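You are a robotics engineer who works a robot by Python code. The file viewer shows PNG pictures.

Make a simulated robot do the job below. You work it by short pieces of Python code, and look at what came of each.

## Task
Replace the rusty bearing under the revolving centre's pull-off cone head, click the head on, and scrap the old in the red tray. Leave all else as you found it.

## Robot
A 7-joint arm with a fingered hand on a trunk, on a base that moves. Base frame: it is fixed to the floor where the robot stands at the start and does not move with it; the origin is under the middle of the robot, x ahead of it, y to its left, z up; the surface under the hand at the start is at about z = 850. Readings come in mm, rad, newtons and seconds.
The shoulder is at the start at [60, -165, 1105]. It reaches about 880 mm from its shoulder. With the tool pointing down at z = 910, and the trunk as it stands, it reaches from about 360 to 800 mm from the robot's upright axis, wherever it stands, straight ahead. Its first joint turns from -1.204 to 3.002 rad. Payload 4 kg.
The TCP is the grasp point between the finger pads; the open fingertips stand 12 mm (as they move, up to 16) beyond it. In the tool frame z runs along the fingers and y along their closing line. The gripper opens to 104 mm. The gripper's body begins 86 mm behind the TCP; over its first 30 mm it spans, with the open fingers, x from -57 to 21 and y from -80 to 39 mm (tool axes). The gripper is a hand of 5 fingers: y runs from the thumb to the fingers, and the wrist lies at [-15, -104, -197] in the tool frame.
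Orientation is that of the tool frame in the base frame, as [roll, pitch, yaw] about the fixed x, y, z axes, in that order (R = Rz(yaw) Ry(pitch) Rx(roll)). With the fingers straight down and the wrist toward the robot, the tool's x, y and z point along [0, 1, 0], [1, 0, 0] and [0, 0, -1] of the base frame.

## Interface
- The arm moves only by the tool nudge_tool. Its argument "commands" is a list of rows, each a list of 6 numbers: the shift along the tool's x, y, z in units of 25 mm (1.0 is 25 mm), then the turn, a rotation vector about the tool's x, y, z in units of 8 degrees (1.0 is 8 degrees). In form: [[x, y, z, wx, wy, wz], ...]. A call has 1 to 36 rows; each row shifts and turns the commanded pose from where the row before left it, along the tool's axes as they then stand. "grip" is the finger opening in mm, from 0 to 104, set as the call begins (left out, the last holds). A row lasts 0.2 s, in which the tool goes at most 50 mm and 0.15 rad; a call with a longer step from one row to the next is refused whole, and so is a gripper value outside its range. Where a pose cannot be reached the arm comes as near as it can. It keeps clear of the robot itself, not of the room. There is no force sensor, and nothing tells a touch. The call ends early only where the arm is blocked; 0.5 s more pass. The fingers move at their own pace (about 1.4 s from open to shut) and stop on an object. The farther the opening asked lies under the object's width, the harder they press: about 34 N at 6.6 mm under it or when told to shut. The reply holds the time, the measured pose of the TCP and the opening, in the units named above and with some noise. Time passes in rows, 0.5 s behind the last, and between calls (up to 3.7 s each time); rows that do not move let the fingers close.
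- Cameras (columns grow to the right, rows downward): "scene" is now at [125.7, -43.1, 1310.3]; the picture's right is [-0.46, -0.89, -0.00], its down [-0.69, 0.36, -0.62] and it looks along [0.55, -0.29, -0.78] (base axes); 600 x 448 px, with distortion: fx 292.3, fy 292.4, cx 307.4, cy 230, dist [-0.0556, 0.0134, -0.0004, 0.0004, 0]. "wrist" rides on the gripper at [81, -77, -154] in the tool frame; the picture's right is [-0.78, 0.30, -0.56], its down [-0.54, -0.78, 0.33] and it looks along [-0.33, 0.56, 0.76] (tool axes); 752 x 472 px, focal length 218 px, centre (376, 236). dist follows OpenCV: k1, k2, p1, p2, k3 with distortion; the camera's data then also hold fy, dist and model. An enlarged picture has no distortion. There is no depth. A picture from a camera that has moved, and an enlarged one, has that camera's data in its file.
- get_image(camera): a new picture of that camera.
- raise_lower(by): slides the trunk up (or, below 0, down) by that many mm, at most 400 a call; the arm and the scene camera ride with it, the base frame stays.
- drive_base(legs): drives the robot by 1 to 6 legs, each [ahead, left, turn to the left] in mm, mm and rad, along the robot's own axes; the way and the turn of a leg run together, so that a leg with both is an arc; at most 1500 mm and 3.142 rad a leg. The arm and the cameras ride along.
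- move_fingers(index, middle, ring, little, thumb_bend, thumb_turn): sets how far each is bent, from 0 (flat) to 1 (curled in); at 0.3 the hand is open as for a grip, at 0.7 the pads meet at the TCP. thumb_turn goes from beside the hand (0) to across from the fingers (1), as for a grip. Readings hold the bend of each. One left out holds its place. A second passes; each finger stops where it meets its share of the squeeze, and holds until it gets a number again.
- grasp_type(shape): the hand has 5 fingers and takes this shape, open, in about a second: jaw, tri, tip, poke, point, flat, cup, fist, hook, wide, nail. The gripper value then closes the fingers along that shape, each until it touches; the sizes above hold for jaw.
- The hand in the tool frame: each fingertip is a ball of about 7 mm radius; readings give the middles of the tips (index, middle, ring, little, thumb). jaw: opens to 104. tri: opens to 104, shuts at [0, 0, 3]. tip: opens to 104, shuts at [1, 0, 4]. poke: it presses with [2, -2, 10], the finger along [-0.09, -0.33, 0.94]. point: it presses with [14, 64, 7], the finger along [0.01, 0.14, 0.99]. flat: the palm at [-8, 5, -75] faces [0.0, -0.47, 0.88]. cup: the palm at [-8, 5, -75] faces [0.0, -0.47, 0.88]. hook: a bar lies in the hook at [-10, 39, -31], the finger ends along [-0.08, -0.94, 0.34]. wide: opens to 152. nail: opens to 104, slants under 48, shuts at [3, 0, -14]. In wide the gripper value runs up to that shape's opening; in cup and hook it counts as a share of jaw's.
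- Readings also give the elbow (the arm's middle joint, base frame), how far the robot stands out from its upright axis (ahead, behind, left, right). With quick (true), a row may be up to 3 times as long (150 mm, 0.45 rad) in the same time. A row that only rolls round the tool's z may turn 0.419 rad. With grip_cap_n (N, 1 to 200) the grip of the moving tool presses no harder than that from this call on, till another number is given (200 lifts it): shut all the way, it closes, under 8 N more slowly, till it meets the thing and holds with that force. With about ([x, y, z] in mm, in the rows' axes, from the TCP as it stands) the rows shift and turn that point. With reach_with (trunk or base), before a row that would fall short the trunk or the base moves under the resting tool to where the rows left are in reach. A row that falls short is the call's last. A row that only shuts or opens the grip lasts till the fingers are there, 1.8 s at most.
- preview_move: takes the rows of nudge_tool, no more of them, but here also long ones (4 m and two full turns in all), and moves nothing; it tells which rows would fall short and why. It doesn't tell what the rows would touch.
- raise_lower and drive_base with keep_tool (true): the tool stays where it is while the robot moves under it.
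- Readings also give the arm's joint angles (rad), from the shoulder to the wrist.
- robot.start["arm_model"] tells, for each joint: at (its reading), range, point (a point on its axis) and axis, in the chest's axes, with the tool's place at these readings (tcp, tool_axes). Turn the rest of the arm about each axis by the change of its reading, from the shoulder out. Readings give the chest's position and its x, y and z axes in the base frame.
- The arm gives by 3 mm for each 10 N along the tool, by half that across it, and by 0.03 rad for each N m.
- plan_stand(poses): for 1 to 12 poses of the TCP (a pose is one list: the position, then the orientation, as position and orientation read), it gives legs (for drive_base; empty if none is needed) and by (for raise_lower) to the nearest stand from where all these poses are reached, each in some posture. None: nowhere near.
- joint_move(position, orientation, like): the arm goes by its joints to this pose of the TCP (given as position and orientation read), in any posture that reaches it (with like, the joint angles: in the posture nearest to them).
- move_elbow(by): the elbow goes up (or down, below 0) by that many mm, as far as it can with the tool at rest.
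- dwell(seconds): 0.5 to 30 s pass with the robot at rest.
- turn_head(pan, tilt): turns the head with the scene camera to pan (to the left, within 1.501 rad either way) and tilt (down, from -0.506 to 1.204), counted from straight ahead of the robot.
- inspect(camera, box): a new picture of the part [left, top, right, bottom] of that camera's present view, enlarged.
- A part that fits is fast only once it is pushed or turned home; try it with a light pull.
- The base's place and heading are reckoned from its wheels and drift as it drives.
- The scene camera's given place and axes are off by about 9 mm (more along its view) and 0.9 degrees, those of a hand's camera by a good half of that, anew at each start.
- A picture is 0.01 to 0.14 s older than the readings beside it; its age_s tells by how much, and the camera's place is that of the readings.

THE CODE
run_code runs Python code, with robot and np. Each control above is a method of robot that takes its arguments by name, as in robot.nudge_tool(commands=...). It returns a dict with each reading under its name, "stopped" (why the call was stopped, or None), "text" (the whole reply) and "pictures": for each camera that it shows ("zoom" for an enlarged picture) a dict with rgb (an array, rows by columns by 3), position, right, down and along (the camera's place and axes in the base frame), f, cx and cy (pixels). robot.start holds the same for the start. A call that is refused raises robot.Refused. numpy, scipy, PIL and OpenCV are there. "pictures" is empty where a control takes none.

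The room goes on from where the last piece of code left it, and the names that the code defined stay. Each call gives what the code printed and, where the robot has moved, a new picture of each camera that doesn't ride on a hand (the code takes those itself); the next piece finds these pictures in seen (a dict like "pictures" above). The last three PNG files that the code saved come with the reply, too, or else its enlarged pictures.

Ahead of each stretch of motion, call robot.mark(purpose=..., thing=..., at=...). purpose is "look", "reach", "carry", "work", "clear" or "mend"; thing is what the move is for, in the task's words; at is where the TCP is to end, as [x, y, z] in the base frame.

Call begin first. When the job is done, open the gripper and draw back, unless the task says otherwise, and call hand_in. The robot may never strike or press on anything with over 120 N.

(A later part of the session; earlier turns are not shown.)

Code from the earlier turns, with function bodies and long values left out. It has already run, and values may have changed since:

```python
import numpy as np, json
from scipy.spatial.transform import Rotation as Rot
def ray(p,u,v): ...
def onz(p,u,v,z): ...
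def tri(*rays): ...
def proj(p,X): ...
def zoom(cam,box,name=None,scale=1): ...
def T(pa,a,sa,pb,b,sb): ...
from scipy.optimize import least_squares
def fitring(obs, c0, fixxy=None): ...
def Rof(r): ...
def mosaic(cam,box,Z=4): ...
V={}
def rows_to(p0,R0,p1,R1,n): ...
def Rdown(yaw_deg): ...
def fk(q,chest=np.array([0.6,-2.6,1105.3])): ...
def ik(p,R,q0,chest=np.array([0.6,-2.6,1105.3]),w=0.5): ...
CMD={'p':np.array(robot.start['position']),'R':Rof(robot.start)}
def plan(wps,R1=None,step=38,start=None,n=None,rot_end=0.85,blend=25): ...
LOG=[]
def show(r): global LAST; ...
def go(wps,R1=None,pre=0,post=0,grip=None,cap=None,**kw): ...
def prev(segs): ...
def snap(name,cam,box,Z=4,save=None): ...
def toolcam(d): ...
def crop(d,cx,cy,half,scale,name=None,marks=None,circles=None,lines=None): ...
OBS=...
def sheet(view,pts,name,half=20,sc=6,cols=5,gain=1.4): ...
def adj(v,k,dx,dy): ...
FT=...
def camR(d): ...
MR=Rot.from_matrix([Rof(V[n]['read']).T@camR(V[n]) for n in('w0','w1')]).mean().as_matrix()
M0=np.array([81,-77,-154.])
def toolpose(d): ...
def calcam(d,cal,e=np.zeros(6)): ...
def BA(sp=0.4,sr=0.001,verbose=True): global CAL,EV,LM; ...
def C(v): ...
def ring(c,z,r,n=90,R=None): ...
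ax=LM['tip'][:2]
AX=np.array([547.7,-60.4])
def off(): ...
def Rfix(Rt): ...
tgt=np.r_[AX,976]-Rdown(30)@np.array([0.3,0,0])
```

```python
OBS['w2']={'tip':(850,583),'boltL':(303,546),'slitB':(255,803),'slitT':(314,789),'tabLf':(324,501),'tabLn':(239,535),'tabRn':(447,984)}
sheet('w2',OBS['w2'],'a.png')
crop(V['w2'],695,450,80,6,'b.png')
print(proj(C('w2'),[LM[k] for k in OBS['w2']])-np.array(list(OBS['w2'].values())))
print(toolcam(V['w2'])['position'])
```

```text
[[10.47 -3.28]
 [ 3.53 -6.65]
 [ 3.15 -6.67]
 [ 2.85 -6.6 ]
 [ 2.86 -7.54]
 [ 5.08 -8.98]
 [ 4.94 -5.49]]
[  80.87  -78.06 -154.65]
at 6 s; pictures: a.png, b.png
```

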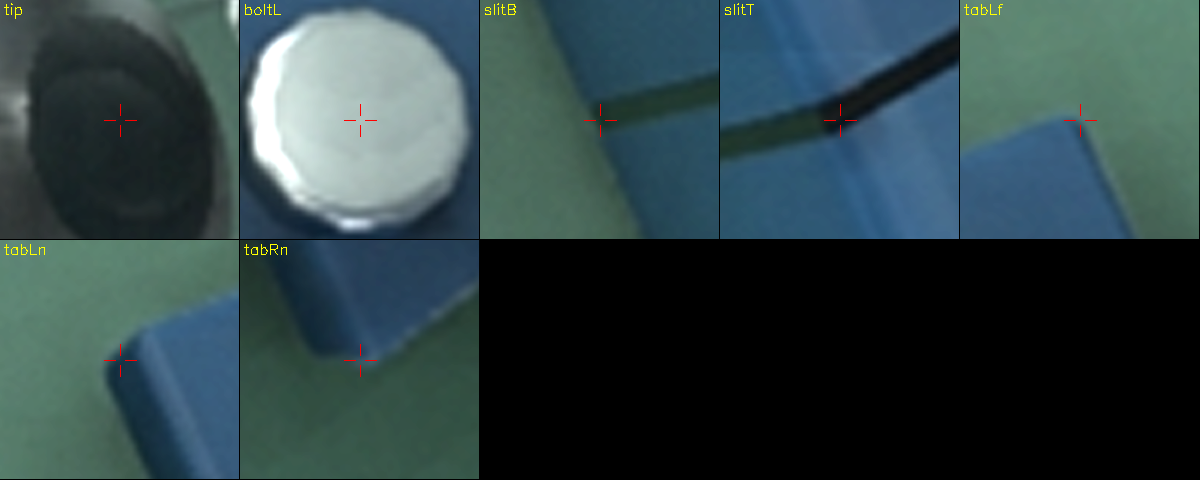

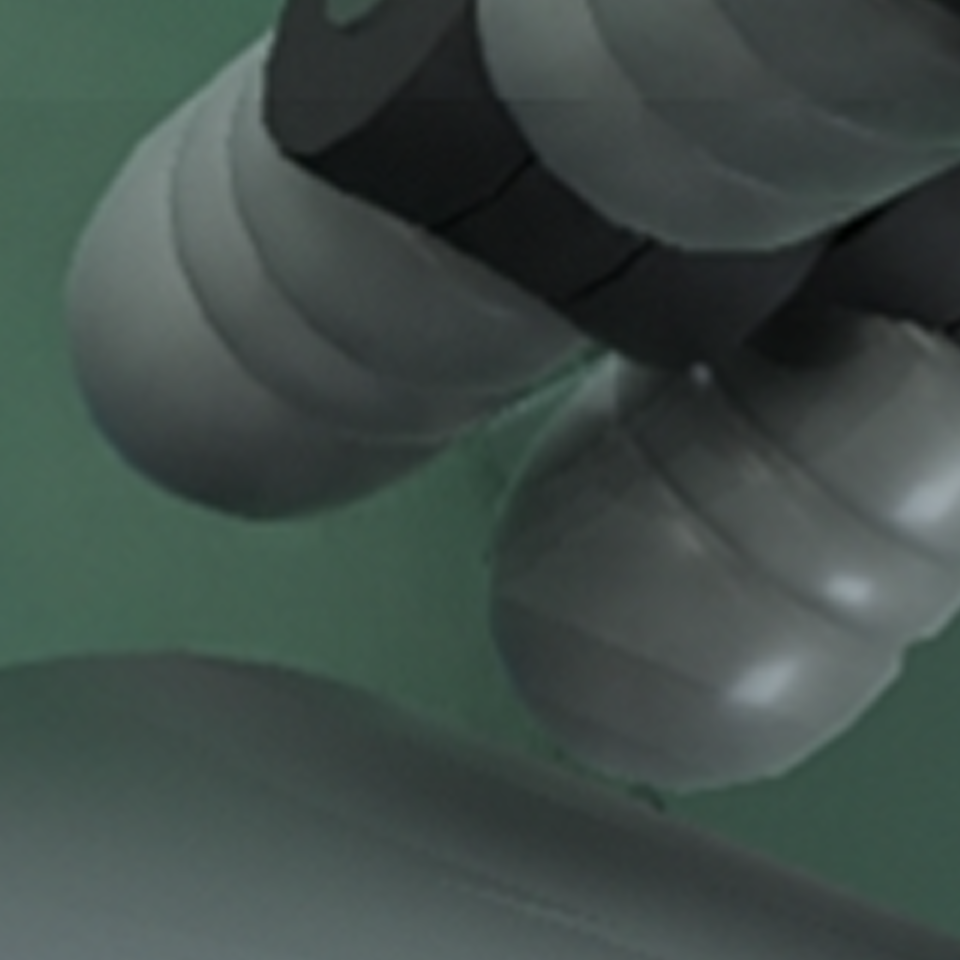

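```python
for k,(dx,dy) in dict(tip=(2,18),boltL=(3,-5),slitB=(-3,0),slitT=(-7,-3),tabLf=(-5,-7),tabLn=(15,-30),tabRn=(15,0)).items():adj('w2',k,dx,dy)
FT+=[('w2',0,(615+288/6,370+297/6),2.5),('w2',1,(615+700/6,370+580/6),2.5)]
USEPIC=False
def toolpose(d):
    if d['cam']=='wrist':
        R=camR(d)@MR.T
        return (d['position']-R@M0 if USEPIC else np.array(d['read']['position'])),R
    if USEPIC and 'twin' in d: return toolpose(V[d['twin']])
    return np.array(d['read']['position']),Rof(d['read'])
V['s1']['twin']='w1';V['s2']['twin']='w2'
for USEPIC in(False,True):
    print('---',USEPIC);BA(sp=0.5)
    for v in('w1','w2'):
        t,R=C(v)['tp'];print(v,'tool',t,'tilt',np.degrees(Rot.from_matrix(R@Rdown(30).T).as_rotvec()),'tip in tool',R.T@(LM['tip']-t))
```

```text
--- False
w0 rms 0.5 {'tabRf': [1.5, -1.1]}
w1 rms 0.44 {}
s1 rms 0.25 {}
w2 rms 0.35 {}
 ft w1 0 [-0.18  1.27]
 ft w1 1 [-1.75 -0.14]
 ft w1 4 [0.25 1.67]
 ft s1 0 [-0.85 -1.76]
 ft s1 1 [-1.9  -0.47]
 ft s1 4 [2.52 1.26]
 ft w2 0 [2.52 0.4 ]
 ft w2 1 [-1.75 -0.69]
wrist [ 1.99  3.05 -1.52] [-0.08 -0.52 -0.2 ] sd [0.85 0.92 1.06] [0.22 0.15 0.16]
scene [ 1.44  2.67 -1.15] [ 0.21  0.44 -0.56]
w0 [-0.17 -0.27 -0.21] [-0.02 -0.02  0.02]
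w1 [-0.2   0.19 -0.03] [-0.05  0.04 -0.01]
s1 [ 0.01  0.01 -0.01] [-0.  0.  0.]
w2 [0.59 0.26 0.64] [ 0.06 -0.01 -0.01]
boltL [553.86  -9.   860.55] [1.51 0.56 2.06]
boltR [ 540.95 -111.89  860.76] [1.55 0.63 1.99]
hNL [698.55 -43.49 897.98] [2.14 0.69 2.02]
hNR [ 688.15 -116.15  899.66] [2.17 0.74 2.2 ]
pin [758.21 -87.85 901.46] [2.6  0.84 2.21]
slitB [512.76 -56.09 855.7 ] [1.38 0.58 2.  ]
slitT [513.07 -56.13 896.72] [1.29 0.51 1.77]
tabLf [566.37  -0.82 857.61] [1.56 0.59 2.07]
tabLn [543.2    1.95 857.69] [1.46 0.59 2.06]
tabRf [ 550.52 -122.7   858.26] [1.63 0.69 2.05]
tabRn [ 528.38 -119.88  857.25] [1.5  0.67 1.96]
tcorner [1002.63  194.78  848.31] [8.05 4.07 5.54]
tip [ 547.86  -60.5  1025.52] [1.21 0.37 1.16]
w1 tool [ 545.7   -59.11 1041.37] tilt [-0.02 -0.24 -0.01] tip in tool [-2.24  1.12 15.86]
w2 tool [546.69 -60.14 974.64] tilt [-0.   -0.03 -0.04] tip in tool [ -0.91   0.85 -50.88]
--- True
w0 rms 0.5 {'tip': [-0.5, 1.2], 'tabRf': [1.4, -1.1]}
w1 rms 0.44 {}
s1 rms 0.25 {}
w2 rms 0.34 {}
 ft w1 0 [-0.09  1.49]
 ft w1 1 [-1.7  0. ]
 ft w1 4 [2.07 2.37]
 ft s1 0 [-1.66 -1.21]
 ft s1 1 [-2.67  0.12]
 ft s1 4 [1.95 1.05]
 ft w2 0 [2.78 0.68]
 ft w2 1 [-1.52 -0.5 ]
wrist [ 2.4   2.8  -1.14] [-0.03 -0.37 -0.11] sd [0.88 0.92 1.05] [0.22 0.15 0.16]
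scene [-1.25  4.09 -1.37] [ 0.34  0.46 -0.46]
w0 [-0.06 -0.26 -0.15] [-0.01 -0.04  0.02]
w1 [ 0.25 -0.2  -0.1 ] [-0.08  0.02 -0.01]
s1 [-0.01  0.02 -0.01] [-0. -0.  0.]
w2 [-0.05  1.58  0.59] [ 0.07  0.01 -0.  ]
boltL [552.62  -8.37 861.03] [1.49 0.65 2.07]
boltR [ 539.49 -111.3   861.29] [1.53 0.68 2.01]
hNL [697.35 -43.09 898.81] [2.15 0.76 2.05]
hNR [ 686.72 -115.81  900.61] [2.18 0.79 2.23]
pin [757.03 -87.59 902.45] [2.61 0.89 2.24]
slitB [511.43 -55.42 856.09] [1.36 0.64 2.02]
slitT [511.62 -55.46 897.19] [1.28 0.57 1.79]
tabLf [565.16  -0.2  858.12] [1.55 0.68 2.09]
tabLn [541.99   2.61 858.12] [1.44 0.68 2.07]
tabRf [ 549.06 -122.13  858.82] [1.62 0.73 2.08]
tabRn [ 526.96 -119.26  857.65] [1.48 0.7  1.98]
tcorner [1001.97  194.76  850.15] [8.12 4.14 5.55]
tip [ 545.89  -59.86 1026.3 ] [1.22 0.4  1.17]
w1 tool [ 543.78  -58.58 1042.31] tilt [-0.05 -0.25 -0.01] tip in tool [-2.12  1.13 16.02]
w2 tool [545.17 -59.71 975.27] tilt [-0.   -0.01 -0.03] tip in tool [ -0.5    0.55 -51.03]
at 6 s; pictures: none, as the robot has not moved
```

```python
USEPIC=False;BA(sp=0.8,verbose=False)
r=robot.nudge_tool(commands=[[0]*6],grip=42);show(r)
d=snap('w3','wrist',[250,150,480,400],5,'a.png')
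s=snap('s3','scene',[150,120,270,250],6);s['twin']='w3'
GRASP_HEAD=(CMD['p'].copy(),CMD['R'].copy(),dict(LOG[-1]))
```

```text
t 6.9 stopped None pos [546.4, -61.3, 973.5] err [-2.55  1.06 -1.1 ] rot err [-0.05 -0.12 -0.02] grip 44.3
 tips [[9.5, 33.1, 3.7], [-9.4, 32.5, 3.3], [-24.7, -7.2, -60.3], [-35.8, -6.6, -65.8], [0.0, -31.6, 2.9]] bend [0.5, 0.5, 0.98, 0.99, 0.56, 1.0]
 q [-0.84, 2.482, 0.841, 1.932, -1.541, 0.651, -2.414] chest [4.2, -3.0, 1104.9]
at 7 s; pictures: scene, a.png
```

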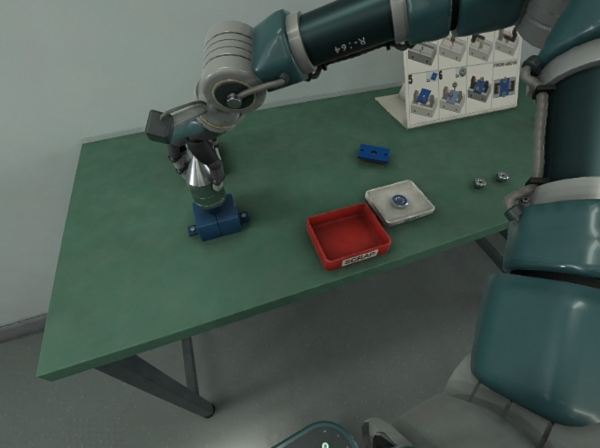

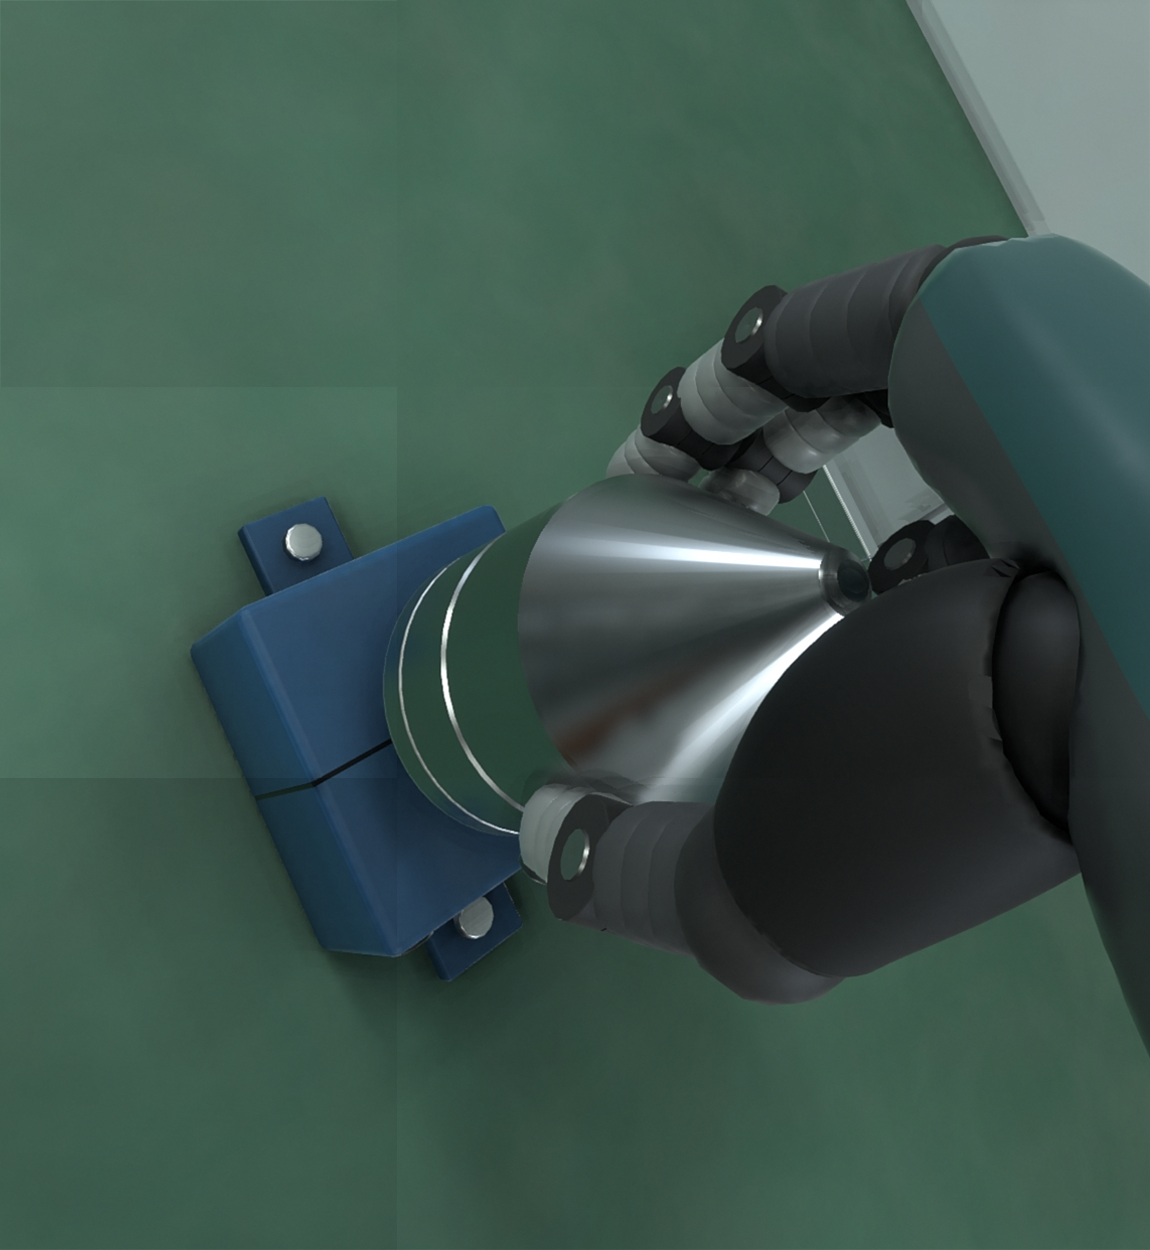

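```python
robot.mark(purpose='work',thing='cone head',at=[546.4,-61.3,993.5])
r=go([CMD['p']+[0,0,20]],grip=30,pre=1,n=7)
d=snap('w4','wrist',[250,150,480,400],5,'a.png')
s=snap('s4','scene',[150,120,270,250],6,'b.png');s['twin']='w4'
```

```text
t 9.5 stopped None pos [545.0, -62.1, 994.6] err [-3.95  0.26  0.  ] rot err [ 0.02 -0.23 -0.02] grip 40.4
 tips [[10.3, 31.7, 4.3], [-8.3, 32.7, 4.0], [-25.2, -5.4, -64.5], [-37.1, -5.1, -70.8], [-0.8, -31.8, 3.7]] bend [0.51, 0.51, 1.0, 1.0, 0.55, 1.0]
 q [-0.822, 2.464, 0.887, 1.92, -1.485, 0.705, -2.463] chest [3.3, -2.4, 1105.8]
at 10 s; pictures: scene, a.png, b.png
```

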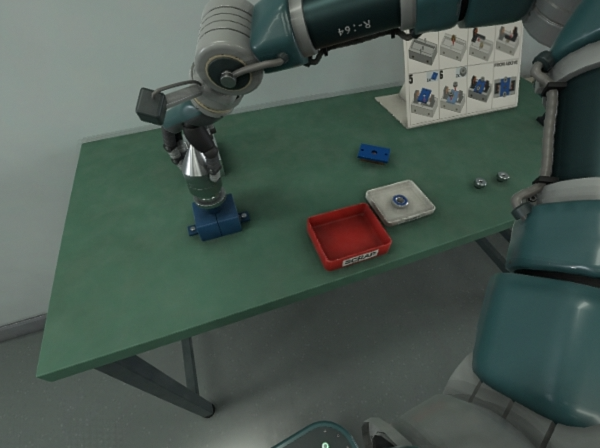

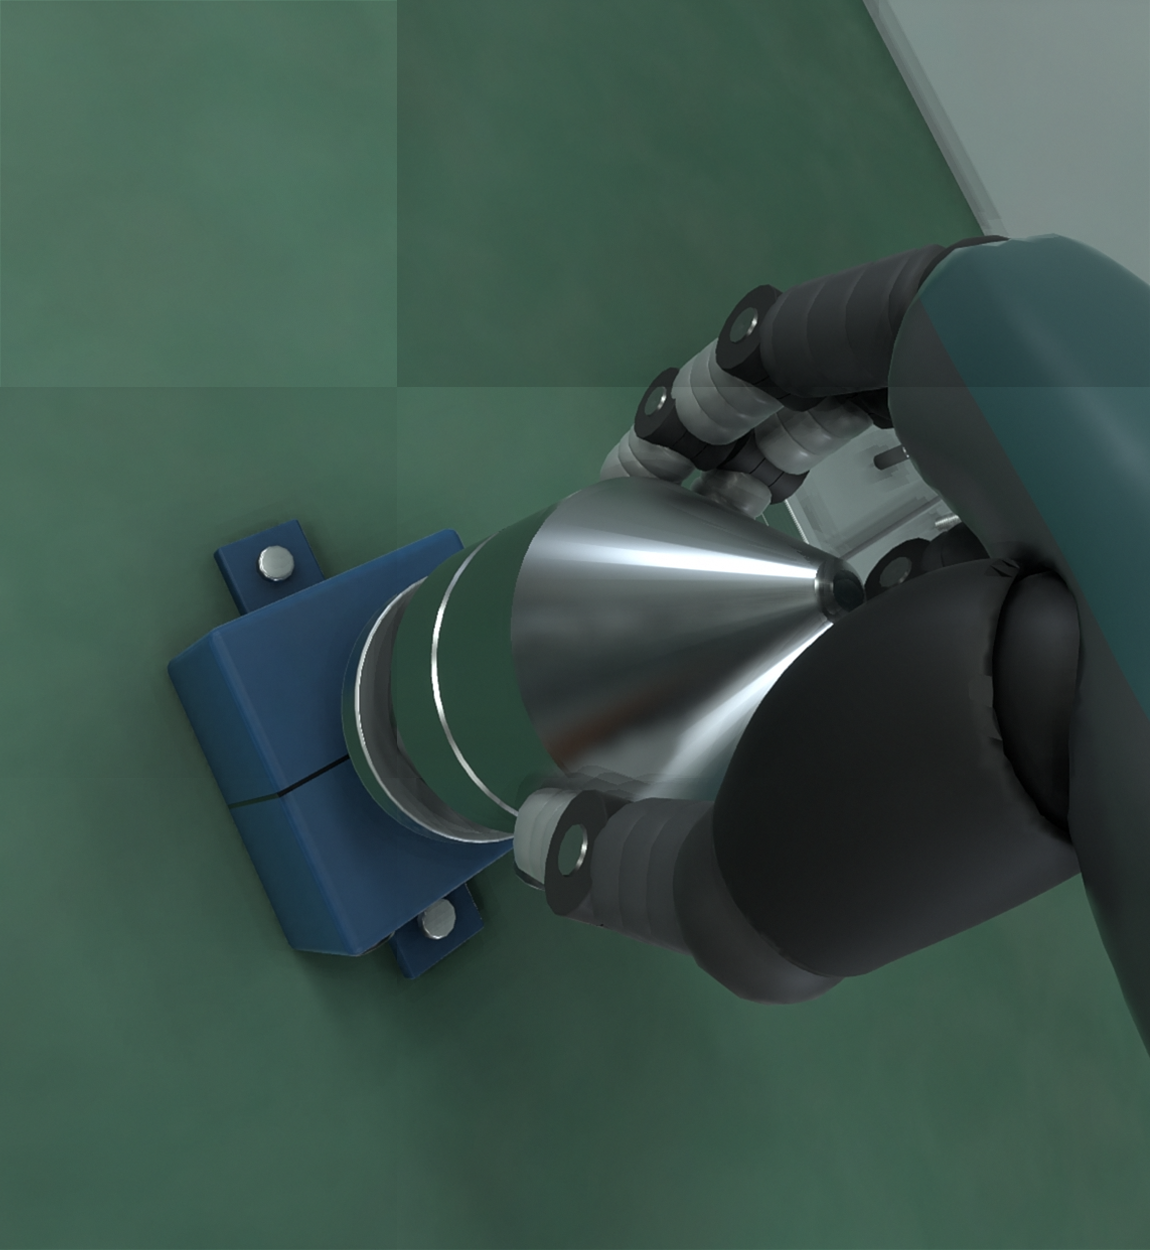

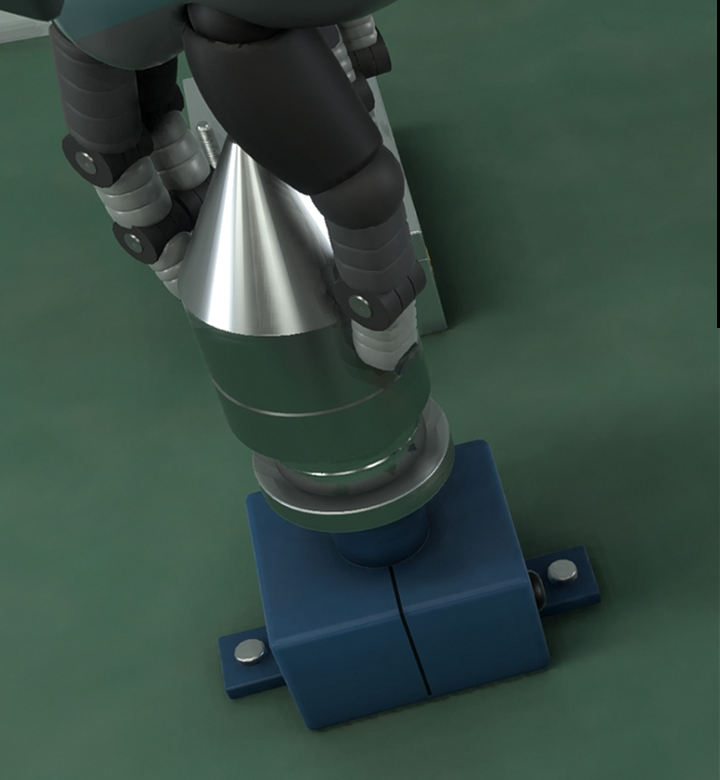

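```python
robot.mark(purpose='carry',thing='cone head',at=[546,-61,1050])
r=go([CMD['p']+[0,0,55]],n=5)
d=snap('w5','wrist',[240,150,470,400],5,'a.png')
s=snap('s5','scene',[150,90,270,250],6,'b.png');s['twin']='w5'
```

```text
t 10.9 stopped None pos [546.0, -61.8, 1050.8] err [-2.95  0.56  1.2 ] rot err [-0.03 -0.26 -0.14] grip 40.4
 tips [[10.3, 31.7, 4.3], [-8.3, 32.7, 4.0], [-25.2, -5.4, -64.5], [-37.1, -5.1, -70.8], [-0.8, -31.8, 3.7]] bend [0.51, 0.51, 1.0, 1.0, 0.55, 1.0]
 q [-0.75, 2.459, 0.949, 1.861, -1.328, 0.806, -2.578] chest [3.2, -2.5, 1105.8]
at 11 s; pictures: scene, a.png, b.png
```

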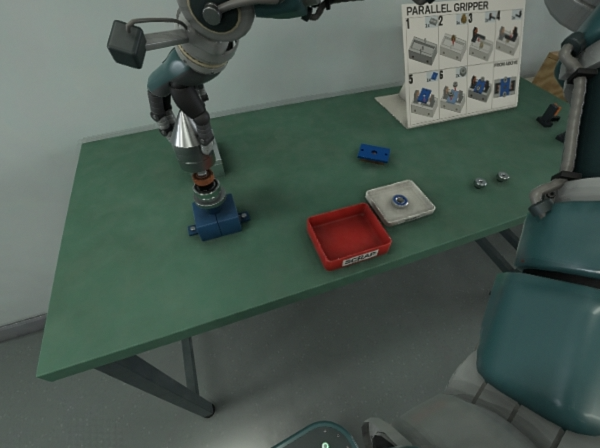

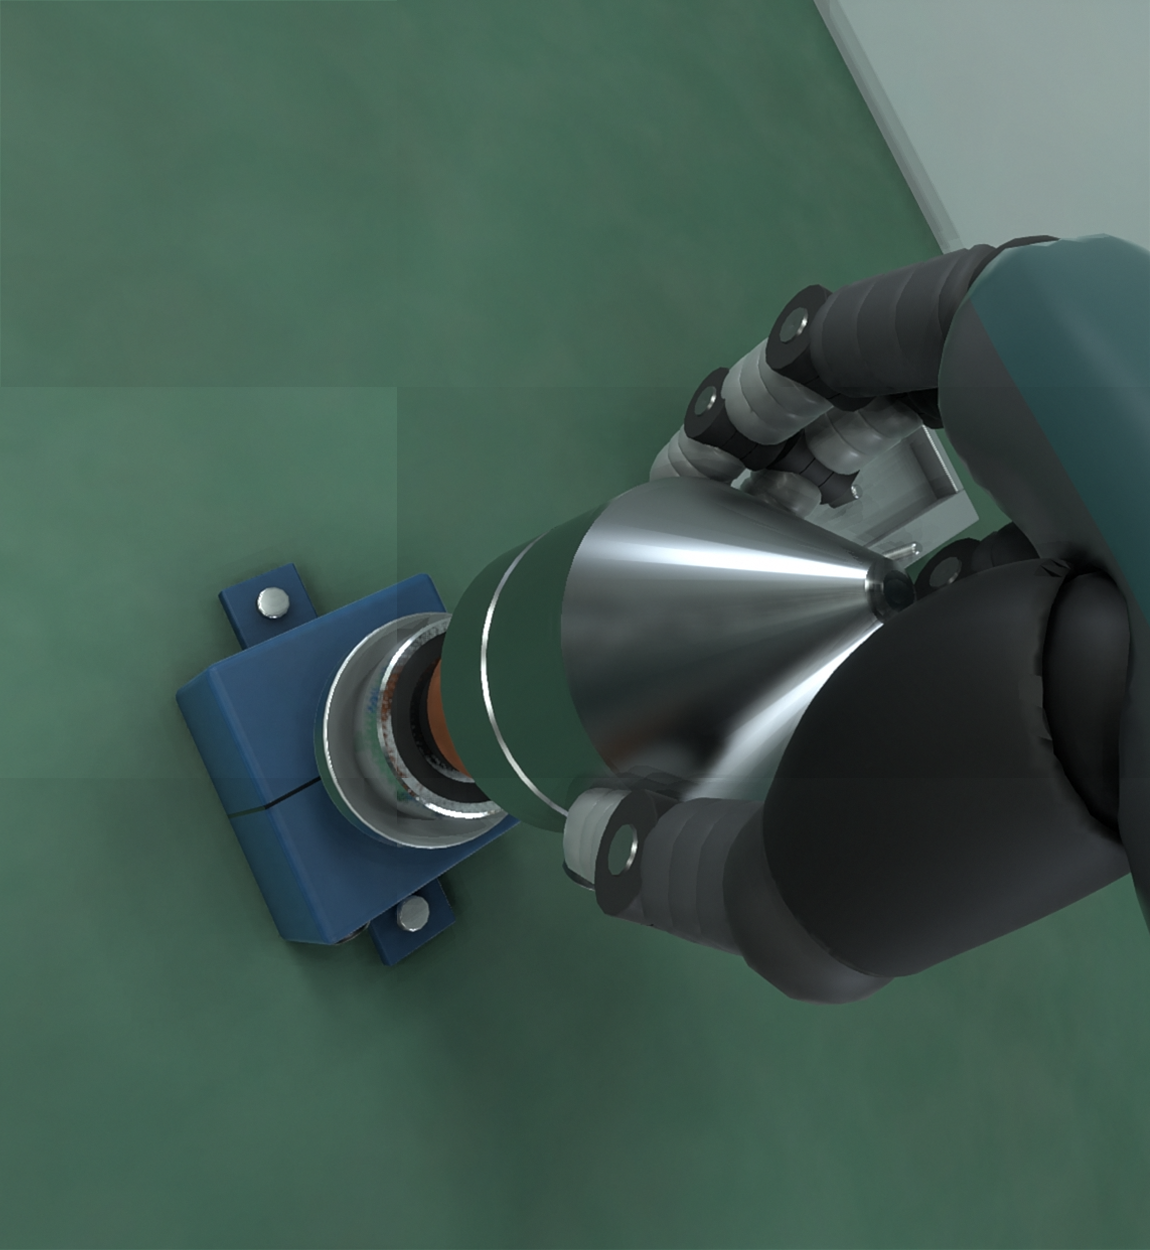

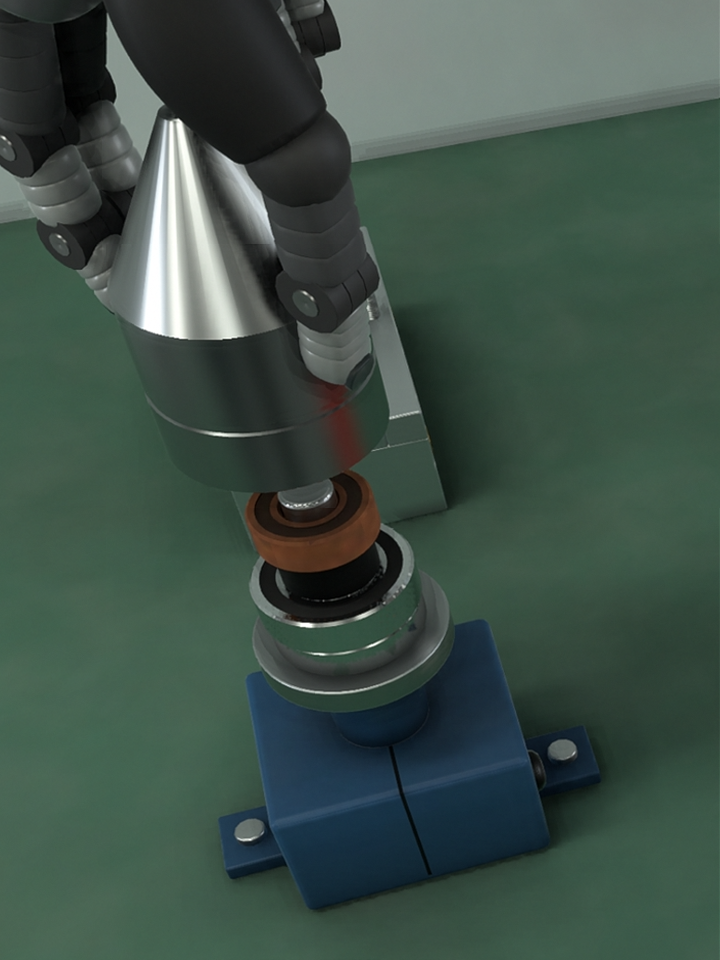

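```python
def zon(c,u,v,ax):
    o,d=ray(c,u,v);t=((ax-o[:2])@d[:2])/(d[:2]@d[:2]);X=o+t*d;return X
print('post top',zon(C('s5'),305,491,AX))
print('rust top',zon(C('s5'),310,506,AX))
cc=crop(V['s5'],340,590,150,4,'a.png',lines=[proj(C('s5'),ring(AX,938,29)),proj(C('s5'),ring([546,-61.8],1013,29))])
print(onz(C('s5'),428,875,852),LM['slitB'])
```

```text
post top [547.69 -60.6  987.61]
rust top [547.69 -60.53 982.25]
[516.39 -55.45 852.  ] [513.2  -55.81 855.33]
at 11 s; pictures: a.png
```

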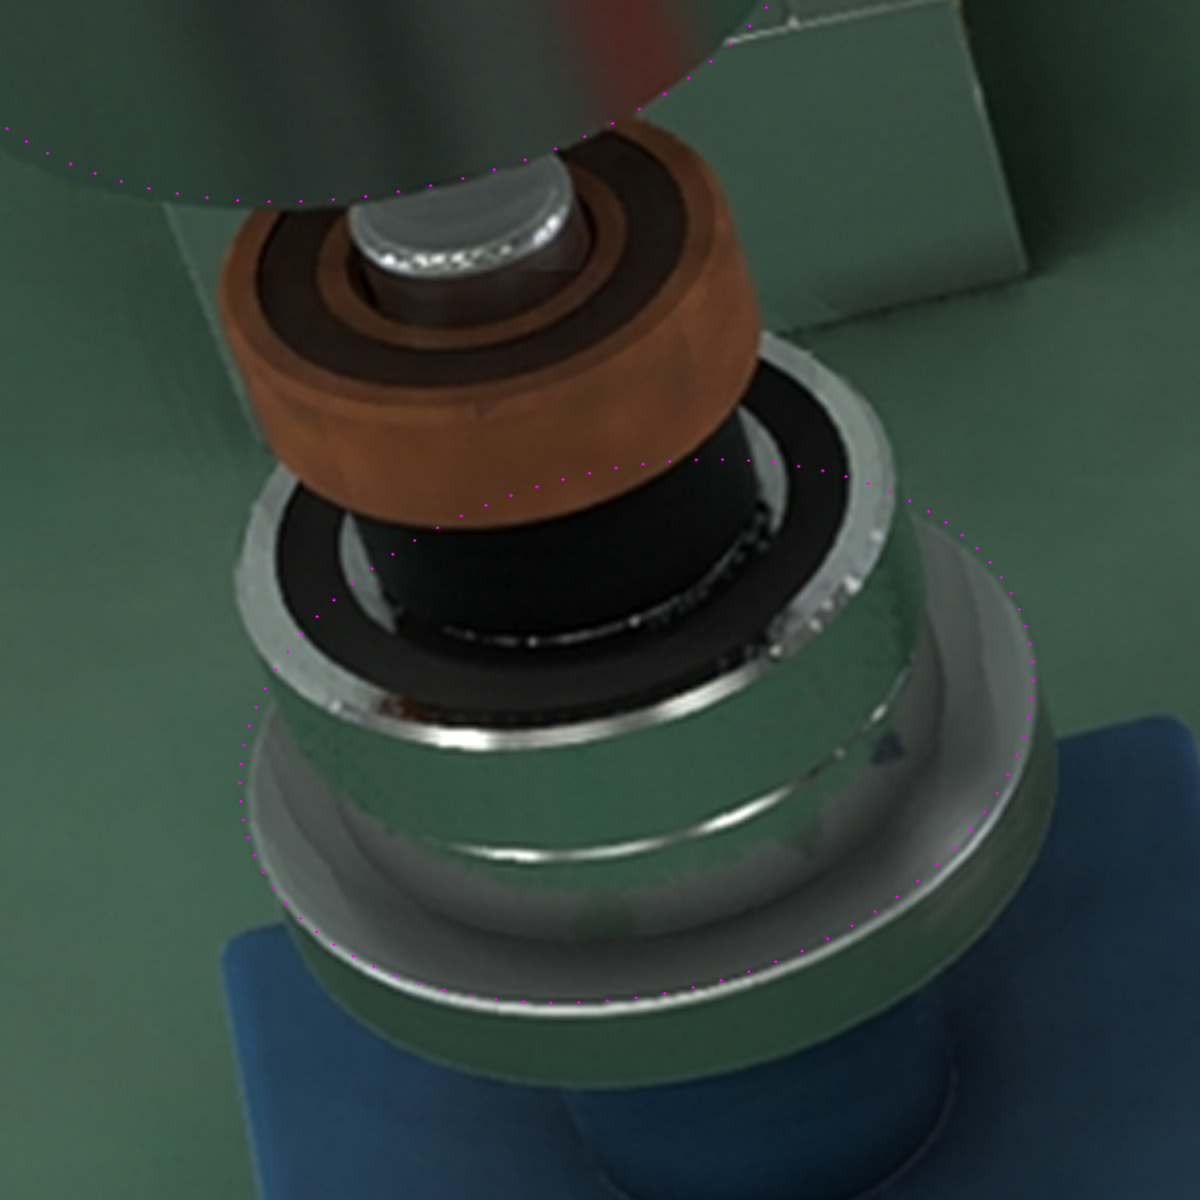

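```python
print('blue plate',onz(C('s0'),(374-20)*4,153*4,860))
HP=np.array([572,-205.])
robot.mark(purpose='carry',thing='cone head',at=[572,-205,890])
o=np.array([-3,1,0.])
r=go([np.r_[HP,1052]-o,np.r_[HP,905]-o,np.r_[HP,891]-o],blend=70,step=28)
d=snap('w6','wrist',[200,100,520,460],4,'a.png')
u,v=proj(seen['scene'] if 'scene' not in r['pictures'] else r['pictures']['scene'],np.r_[HP,890])[0]
s=snap('s6','scene',[u-50,v-60,u+50,v+50],6,'b.png');s['twin']='w6'
```

```text
blue plate [ 589.86 -473.94  860.  ]
t 14.1 stopped None pos [573.3, -204.9, 891.0] err [-1.7  1.1  0. ] rot err [ 0.   -0.09 -0.02] grip 40.4
 tips [[10.3, 31.7, 4.3], [-8.3, 32.7, 4.0], [-25.2, -5.4, -64.5], [-37.1, -5.1, -70.8], [1.0, -32.2, 3.2]] bend [0.51, 0.51, 1.0, 1.0, 0.55, 1.0]
 q [-0.972, 2.192, 0.724, 1.812, -1.475, 0.541, -2.885] chest [3.8, -4.1, 1104.4]
at 14 s; pictures: scene, a.png, b.png
```

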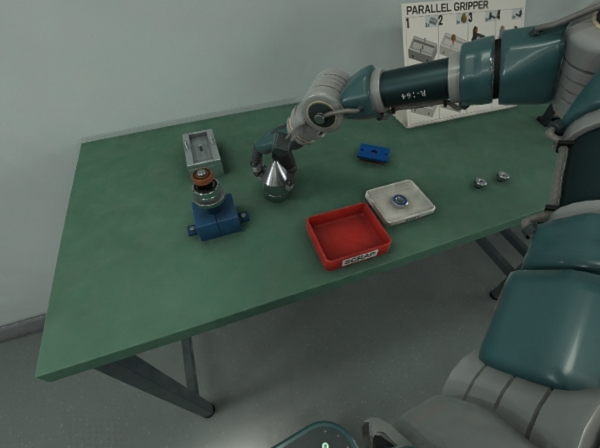

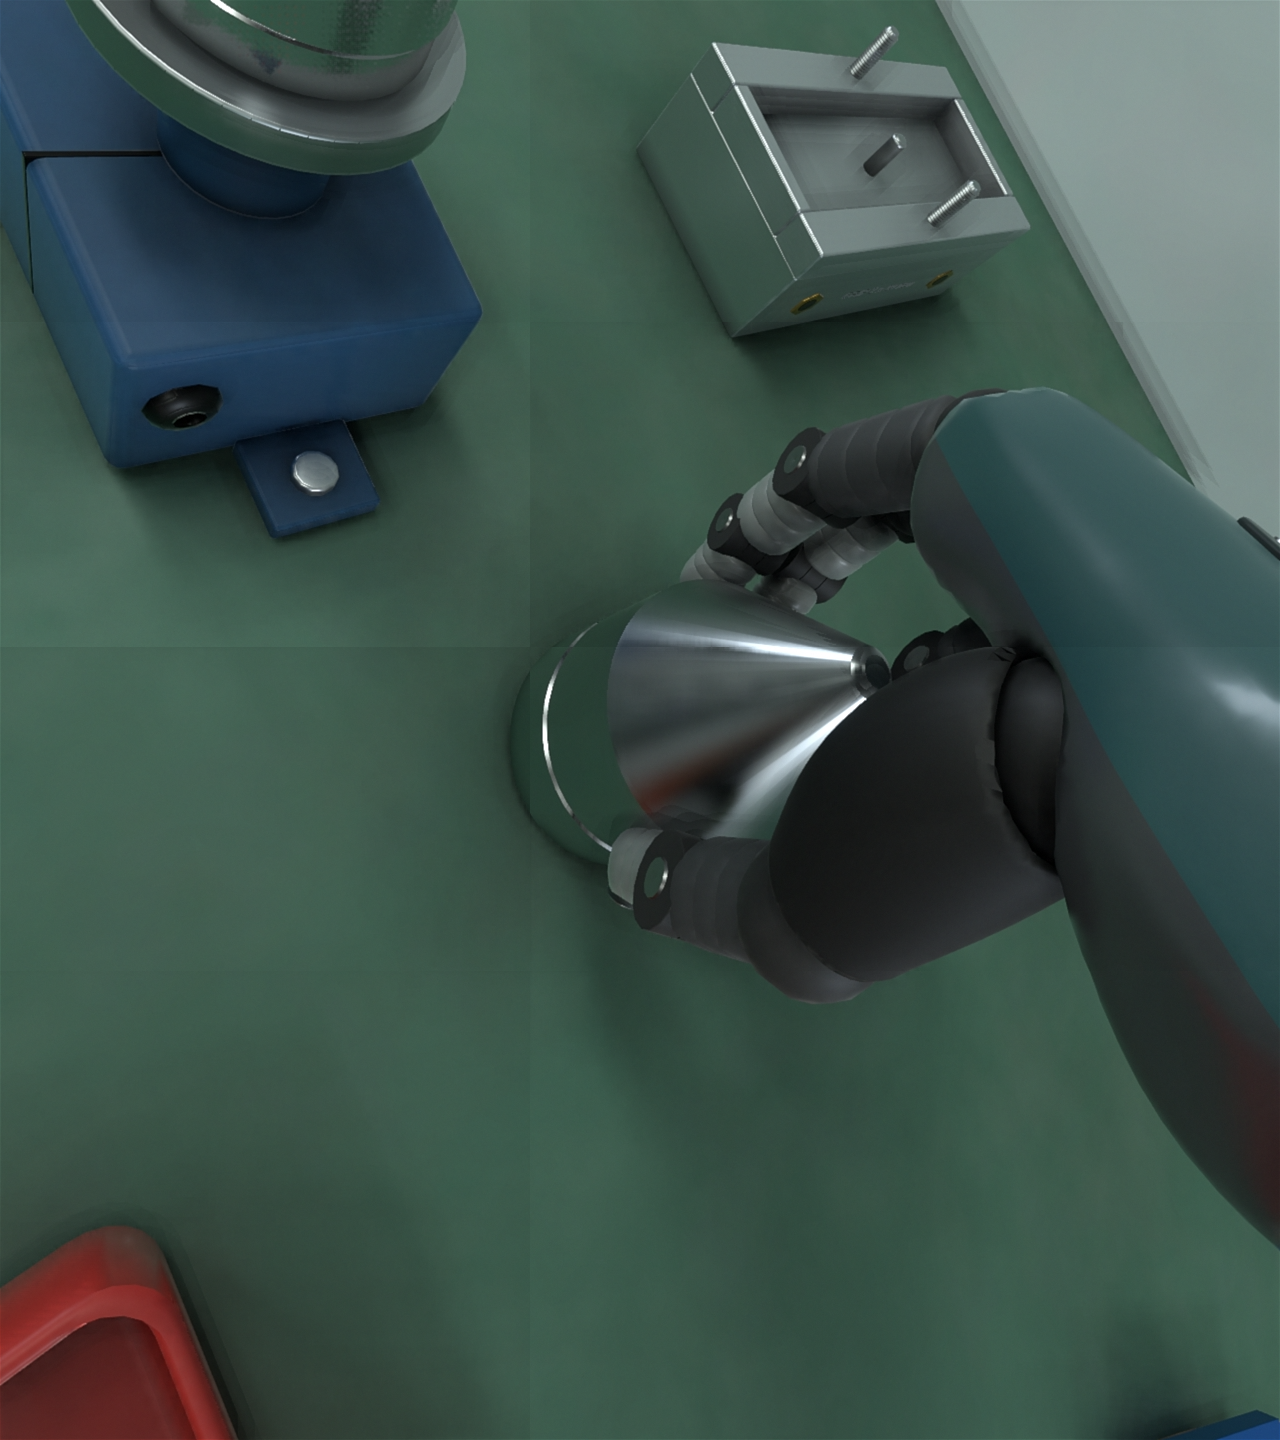

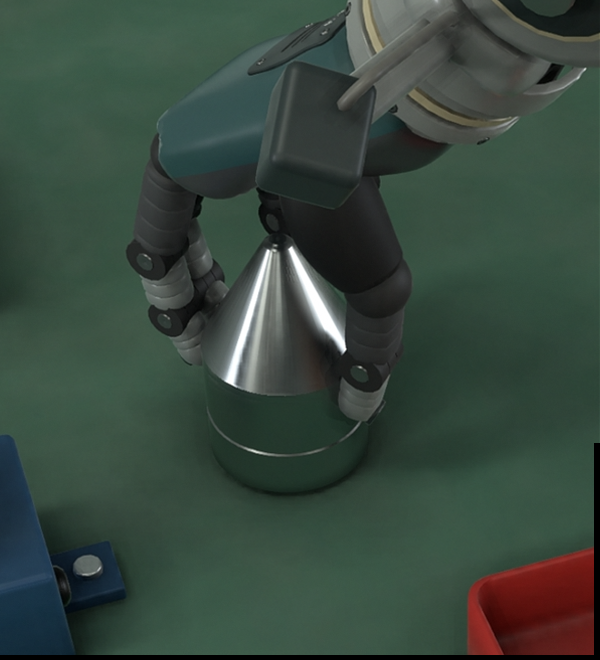

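```python
OBS['w6']={'boltR':(316,471),'slitT':(25,155),'slitB':(33,290),'tabRn':(275,531),'tabRf':(378,503),'hNR':(822,256),'hNL':(714,43),'pin':(899,139),'hbNR':(734,337),'hbNL':(637,152)}
sheet('w6',OBS['w6'],'a.png')
OBS['w5']={'boltL':(273,602),'boltR':(413,913),'slitT':(266,807),'slitB':(230,816),'tabLf':(293,564),'tabLn':(222,591),'tabRf':(457,917),'tabRn':(394,964)}
OBS['w3']={'tip':(853,578),'boltL':(304,542),'boltR':(475,917),'slitT':(315,784),'slitB':(257,798),'tabLf':(325,497),'tabLn':(243,526),'tabRf':(522,922),'tabRn':(450,979)}
sheet('w5',OBS['w5'],'b.png');sheet('w3',OBS['w3'],'c.png')
```

```text
at 14 s; pictures: a.png, b.png, c.png
```

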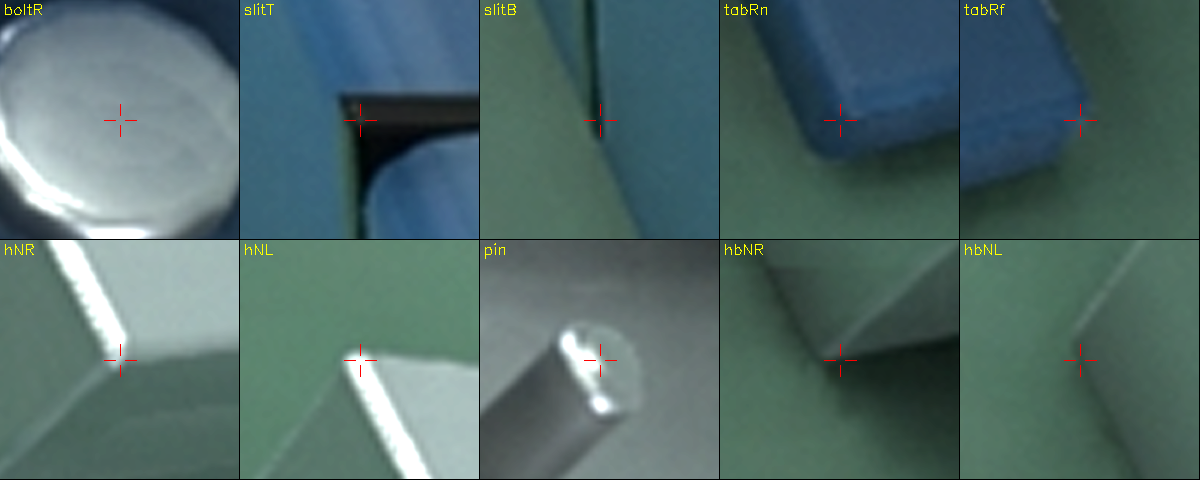

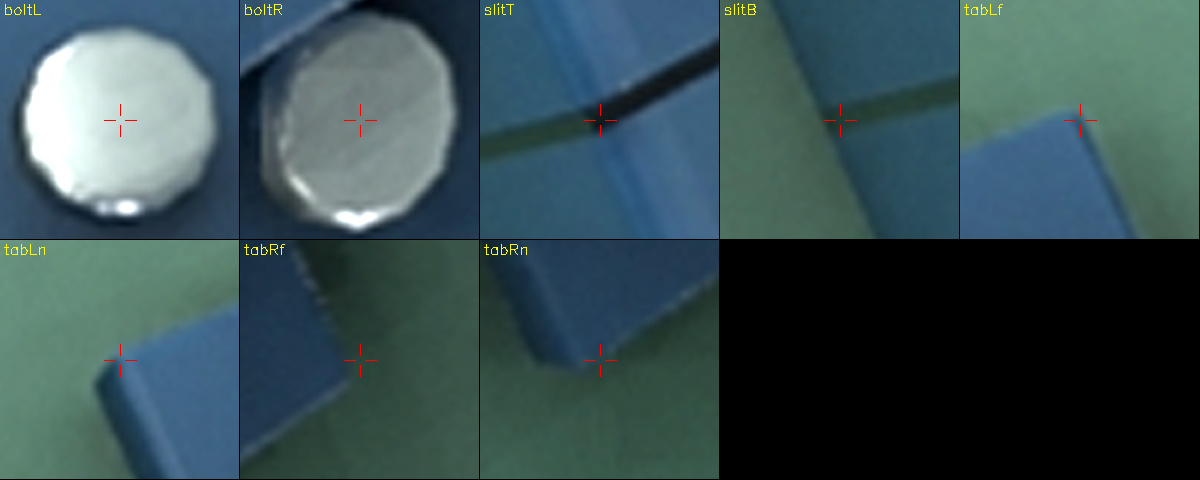

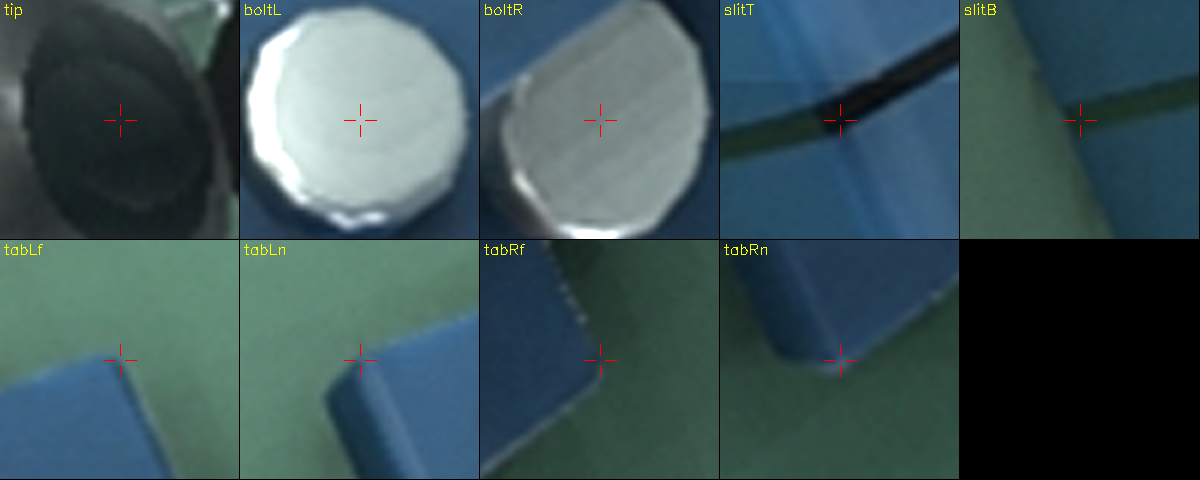

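```python
for k,(dx,dy) in dict(boltR=(0,-6),slitT=(-10,-10),slitB=(-3,12),tabRn=(-2,-2),tabRf=(8,-20),hNR=(0,2),hNL=(-6,-4),pin=(0,6),hbNR=(-10,5),hbNL=(-8,-10)).items():adj('w6',k,dx,dy)
for k,(dx,dy) in dict(boltL=(2,-2),boltR=(5,-4),slitT=(-3,0),slitB=(-10,-2),tabLf=(-3,-10),tabLn=(-5,-5),tabRf=(-8,12),tabRn=(-15,10)).items():adj('w5',k,dx,dy)
for k,(dx,dy) in dict(tip=(0,14),boltL=(0,-7),boltR=(5,-5),slitT=(-8,-2),slitB=(-12,-2),tabLf=(-8,-10),tabLn=(-3,-3),tabRf=(5,12),tabRn=(-3,14)).items():adj('w3',k,dx,dy)
OBS['w1']['hbNR']=(826-10/6,773-3/6);OBS['w1']['hbNL']=(759-8/6,639-3/6);OBS['w0']['hbNR']=(732-18/6,611+18/6)
for USEPIC in(True,False):
    print('---',USEPIC);BA(sp=0.8,sr=0.0015)
crop(V['w6'],700,720,230,2.5,'a.png')
```

```text
--- True
w0 rms 0.59 {'tabRf': [1.9, -1.4]}
w1 rms 0.45 {'tabLn': [1.3, -0.6]}
s1 rms 0.35 {}
w2 rms 0.33 {}
w6 rms 0.3 {}
w5 rms 0.41 {}
w3 rms 0.31 {}
 ft w1 0 [0.02 1.49]
 ft w1 1 [-1.59  0.1 ]
 ft w1 4 [2.27 3.17]
 ft s1 0 [-2.1  -0.85]
 ft s1 1 [-3.16  0.57]
 ft s1 4 [0.46 1.29]
 ft w2 0 [2.92 0.69]
 ft w2 1 [-1.36 -0.38]
wrist [ 2.38  2.62 -0.68] [ 0.05 -0.3  -0.12] sd [0.86 0.88 1.  ] [0.17 0.15 0.17]
scene [-2.4   3.53 -0.82] [ 0.36  0.43 -0.49]
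w0 [-0.39 -0.6  -0.1 ] [-0.02 -0.05  0.04]
w1 [ 0.4  -0.5  -0.16] [-0.09  0.07  0.01]
s1 [-0.03  0.04 -0.01] [-0.01 -0.    0.  ]
w2 [-0.18  1.3   1.04] [ 0.06  0.02 -0.02]
w6 [0.09 0.68 0.19] [ 0.   -0.   -0.02]
w5 [0.77 0.93 0.1 ] [ 0.03 -0.01 -0.02]
w3 [-0.33  0.05 -0.38] [-0.02 -0.02  0.02]
boltL [553.37  -8.56 859.86] [1.28 0.59 1.66]
boltR [ 540.41 -111.82  859.77] [1.22 0.58 1.53]
hNL [698.09 -43.28 898.36] [1.59 0.66 1.45]
hNR [ 688.88 -116.41  898.32] [1.63 0.65 1.52]
hbNL [698.05 -43.79 850.95] [1.7  0.78 1.68]
hbNR [ 689.62 -116.82  851.42] [1.72 0.71 1.76]
pin [757.98 -87.83 902.04] [1.85 0.77 1.55]
slitB [512.13 -55.8  854.75] [1.15 0.6  1.48]
slitT [512.07 -55.87 896.4 ] [1.11 0.53 1.35]
tabLf [565.94  -0.38 856.93] [1.31 0.61 1.66]
tabLn [542.92   2.54 856.66] [1.25 0.62 1.66]
tabRf [ 550.52 -122.67  857.07] [1.25 0.6  1.56]
tabRn [ 527.49 -120.    856.7 ] [1.2  0.61 1.55]
tcorner [1004.27  195.69  849.15] [8.43 4.19 5.75]
tip [ 546.02  -60.2  1026.26] [1.19 0.39 1.08]
--- False
w0 rms 0.6 {'tabRf': [2.0, -1.4]}
w1 rms 0.46 {'tabLn': [1.2, -0.6]}
s1 rms 0.34 {}
w2 rms 0.33 {}
w6 rms 0.3 {}
w5 rms 0.42 {'tabRn': [-1.3, -0.4]}
w3 rms 0.31 {}
 ft w1 0 [-0.27  1.37]
 ft w1 1 [-1.85 -0.08]
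 ft w1 4 [0.91 2.09]
 ft s1 0 [-1.13 -1.8 ]
 ft s1 1 [-2.35 -0.43]
 ft s1 4 [1.07 0.76]
 ft w2 0 [2.47 0.53]
 ft w2 1 [-1.8 -0.6]
wrist [ 2.14  2.96 -1.34] [-0.05 -0.45 -0.15] sd [0.86 0.87 1.  ] [0.17 0.16 0.17]
scene [-0.33  2.68 -0.  ] [ 0.2   0.46 -0.54]
w0 [-0.78 -0.7  -0.01] [-0.04 -0.03  0.05]
w1 [-0.05  0.05 -0.1 ] [-0.06  0.08  0.01]
s1 [-0.    0.03 -0.  ] [-0.01  0.    0.  ]
w2 [0.48 0.1  0.79] [ 0.06 -0.   -0.03]
w6 [0.33 0.83 0.27] [ 0.01 -0.   -0.02]
w5 [ 0.51  0.24 -0.42] [ 0.01 -0.   -0.02]
w3 [-0.03  0.3   0.45] [-0.   -0.01  0.02]
boltL [554.73  -8.98 858.69] [1.27 0.58 1.67]
boltR [ 541.79 -112.43  858.64] [1.21 0.58 1.53]
hNL [699.77 -43.73 896.78] [1.58 0.65 1.44]
hNR [ 690.56 -116.96  896.79] [1.63 0.65 1.52]
hbNL [699.61 -44.24 849.26] [1.69 0.77 1.68]
hbNR [ 691.16 -117.38  849.81] [1.72 0.71 1.75]
pin [759.71 -88.32 900.31] [1.84 0.77 1.55]
slitB [513.42 -56.33 853.67] [1.14 0.59 1.49]
slitT [513.5  -56.39 895.39] [1.1  0.52 1.36]
tabLf [567.31  -0.79 855.71] [1.31 0.59 1.67]
tabLn [544.24   2.13 855.52] [1.25 0.6  1.67]
tabRf [ 551.91 -123.3   855.91] [1.24 0.59 1.56]
tabRn [ 528.83 -120.63  855.63] [1.2  0.6  1.55]
tcorner [1006.07  195.7   846.5 ] [8.41 4.19 5.76]
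tip [ 548.17  -60.76 1025.12] [1.17 0.38 1.08]
at 14 s; pictures: a.png
```

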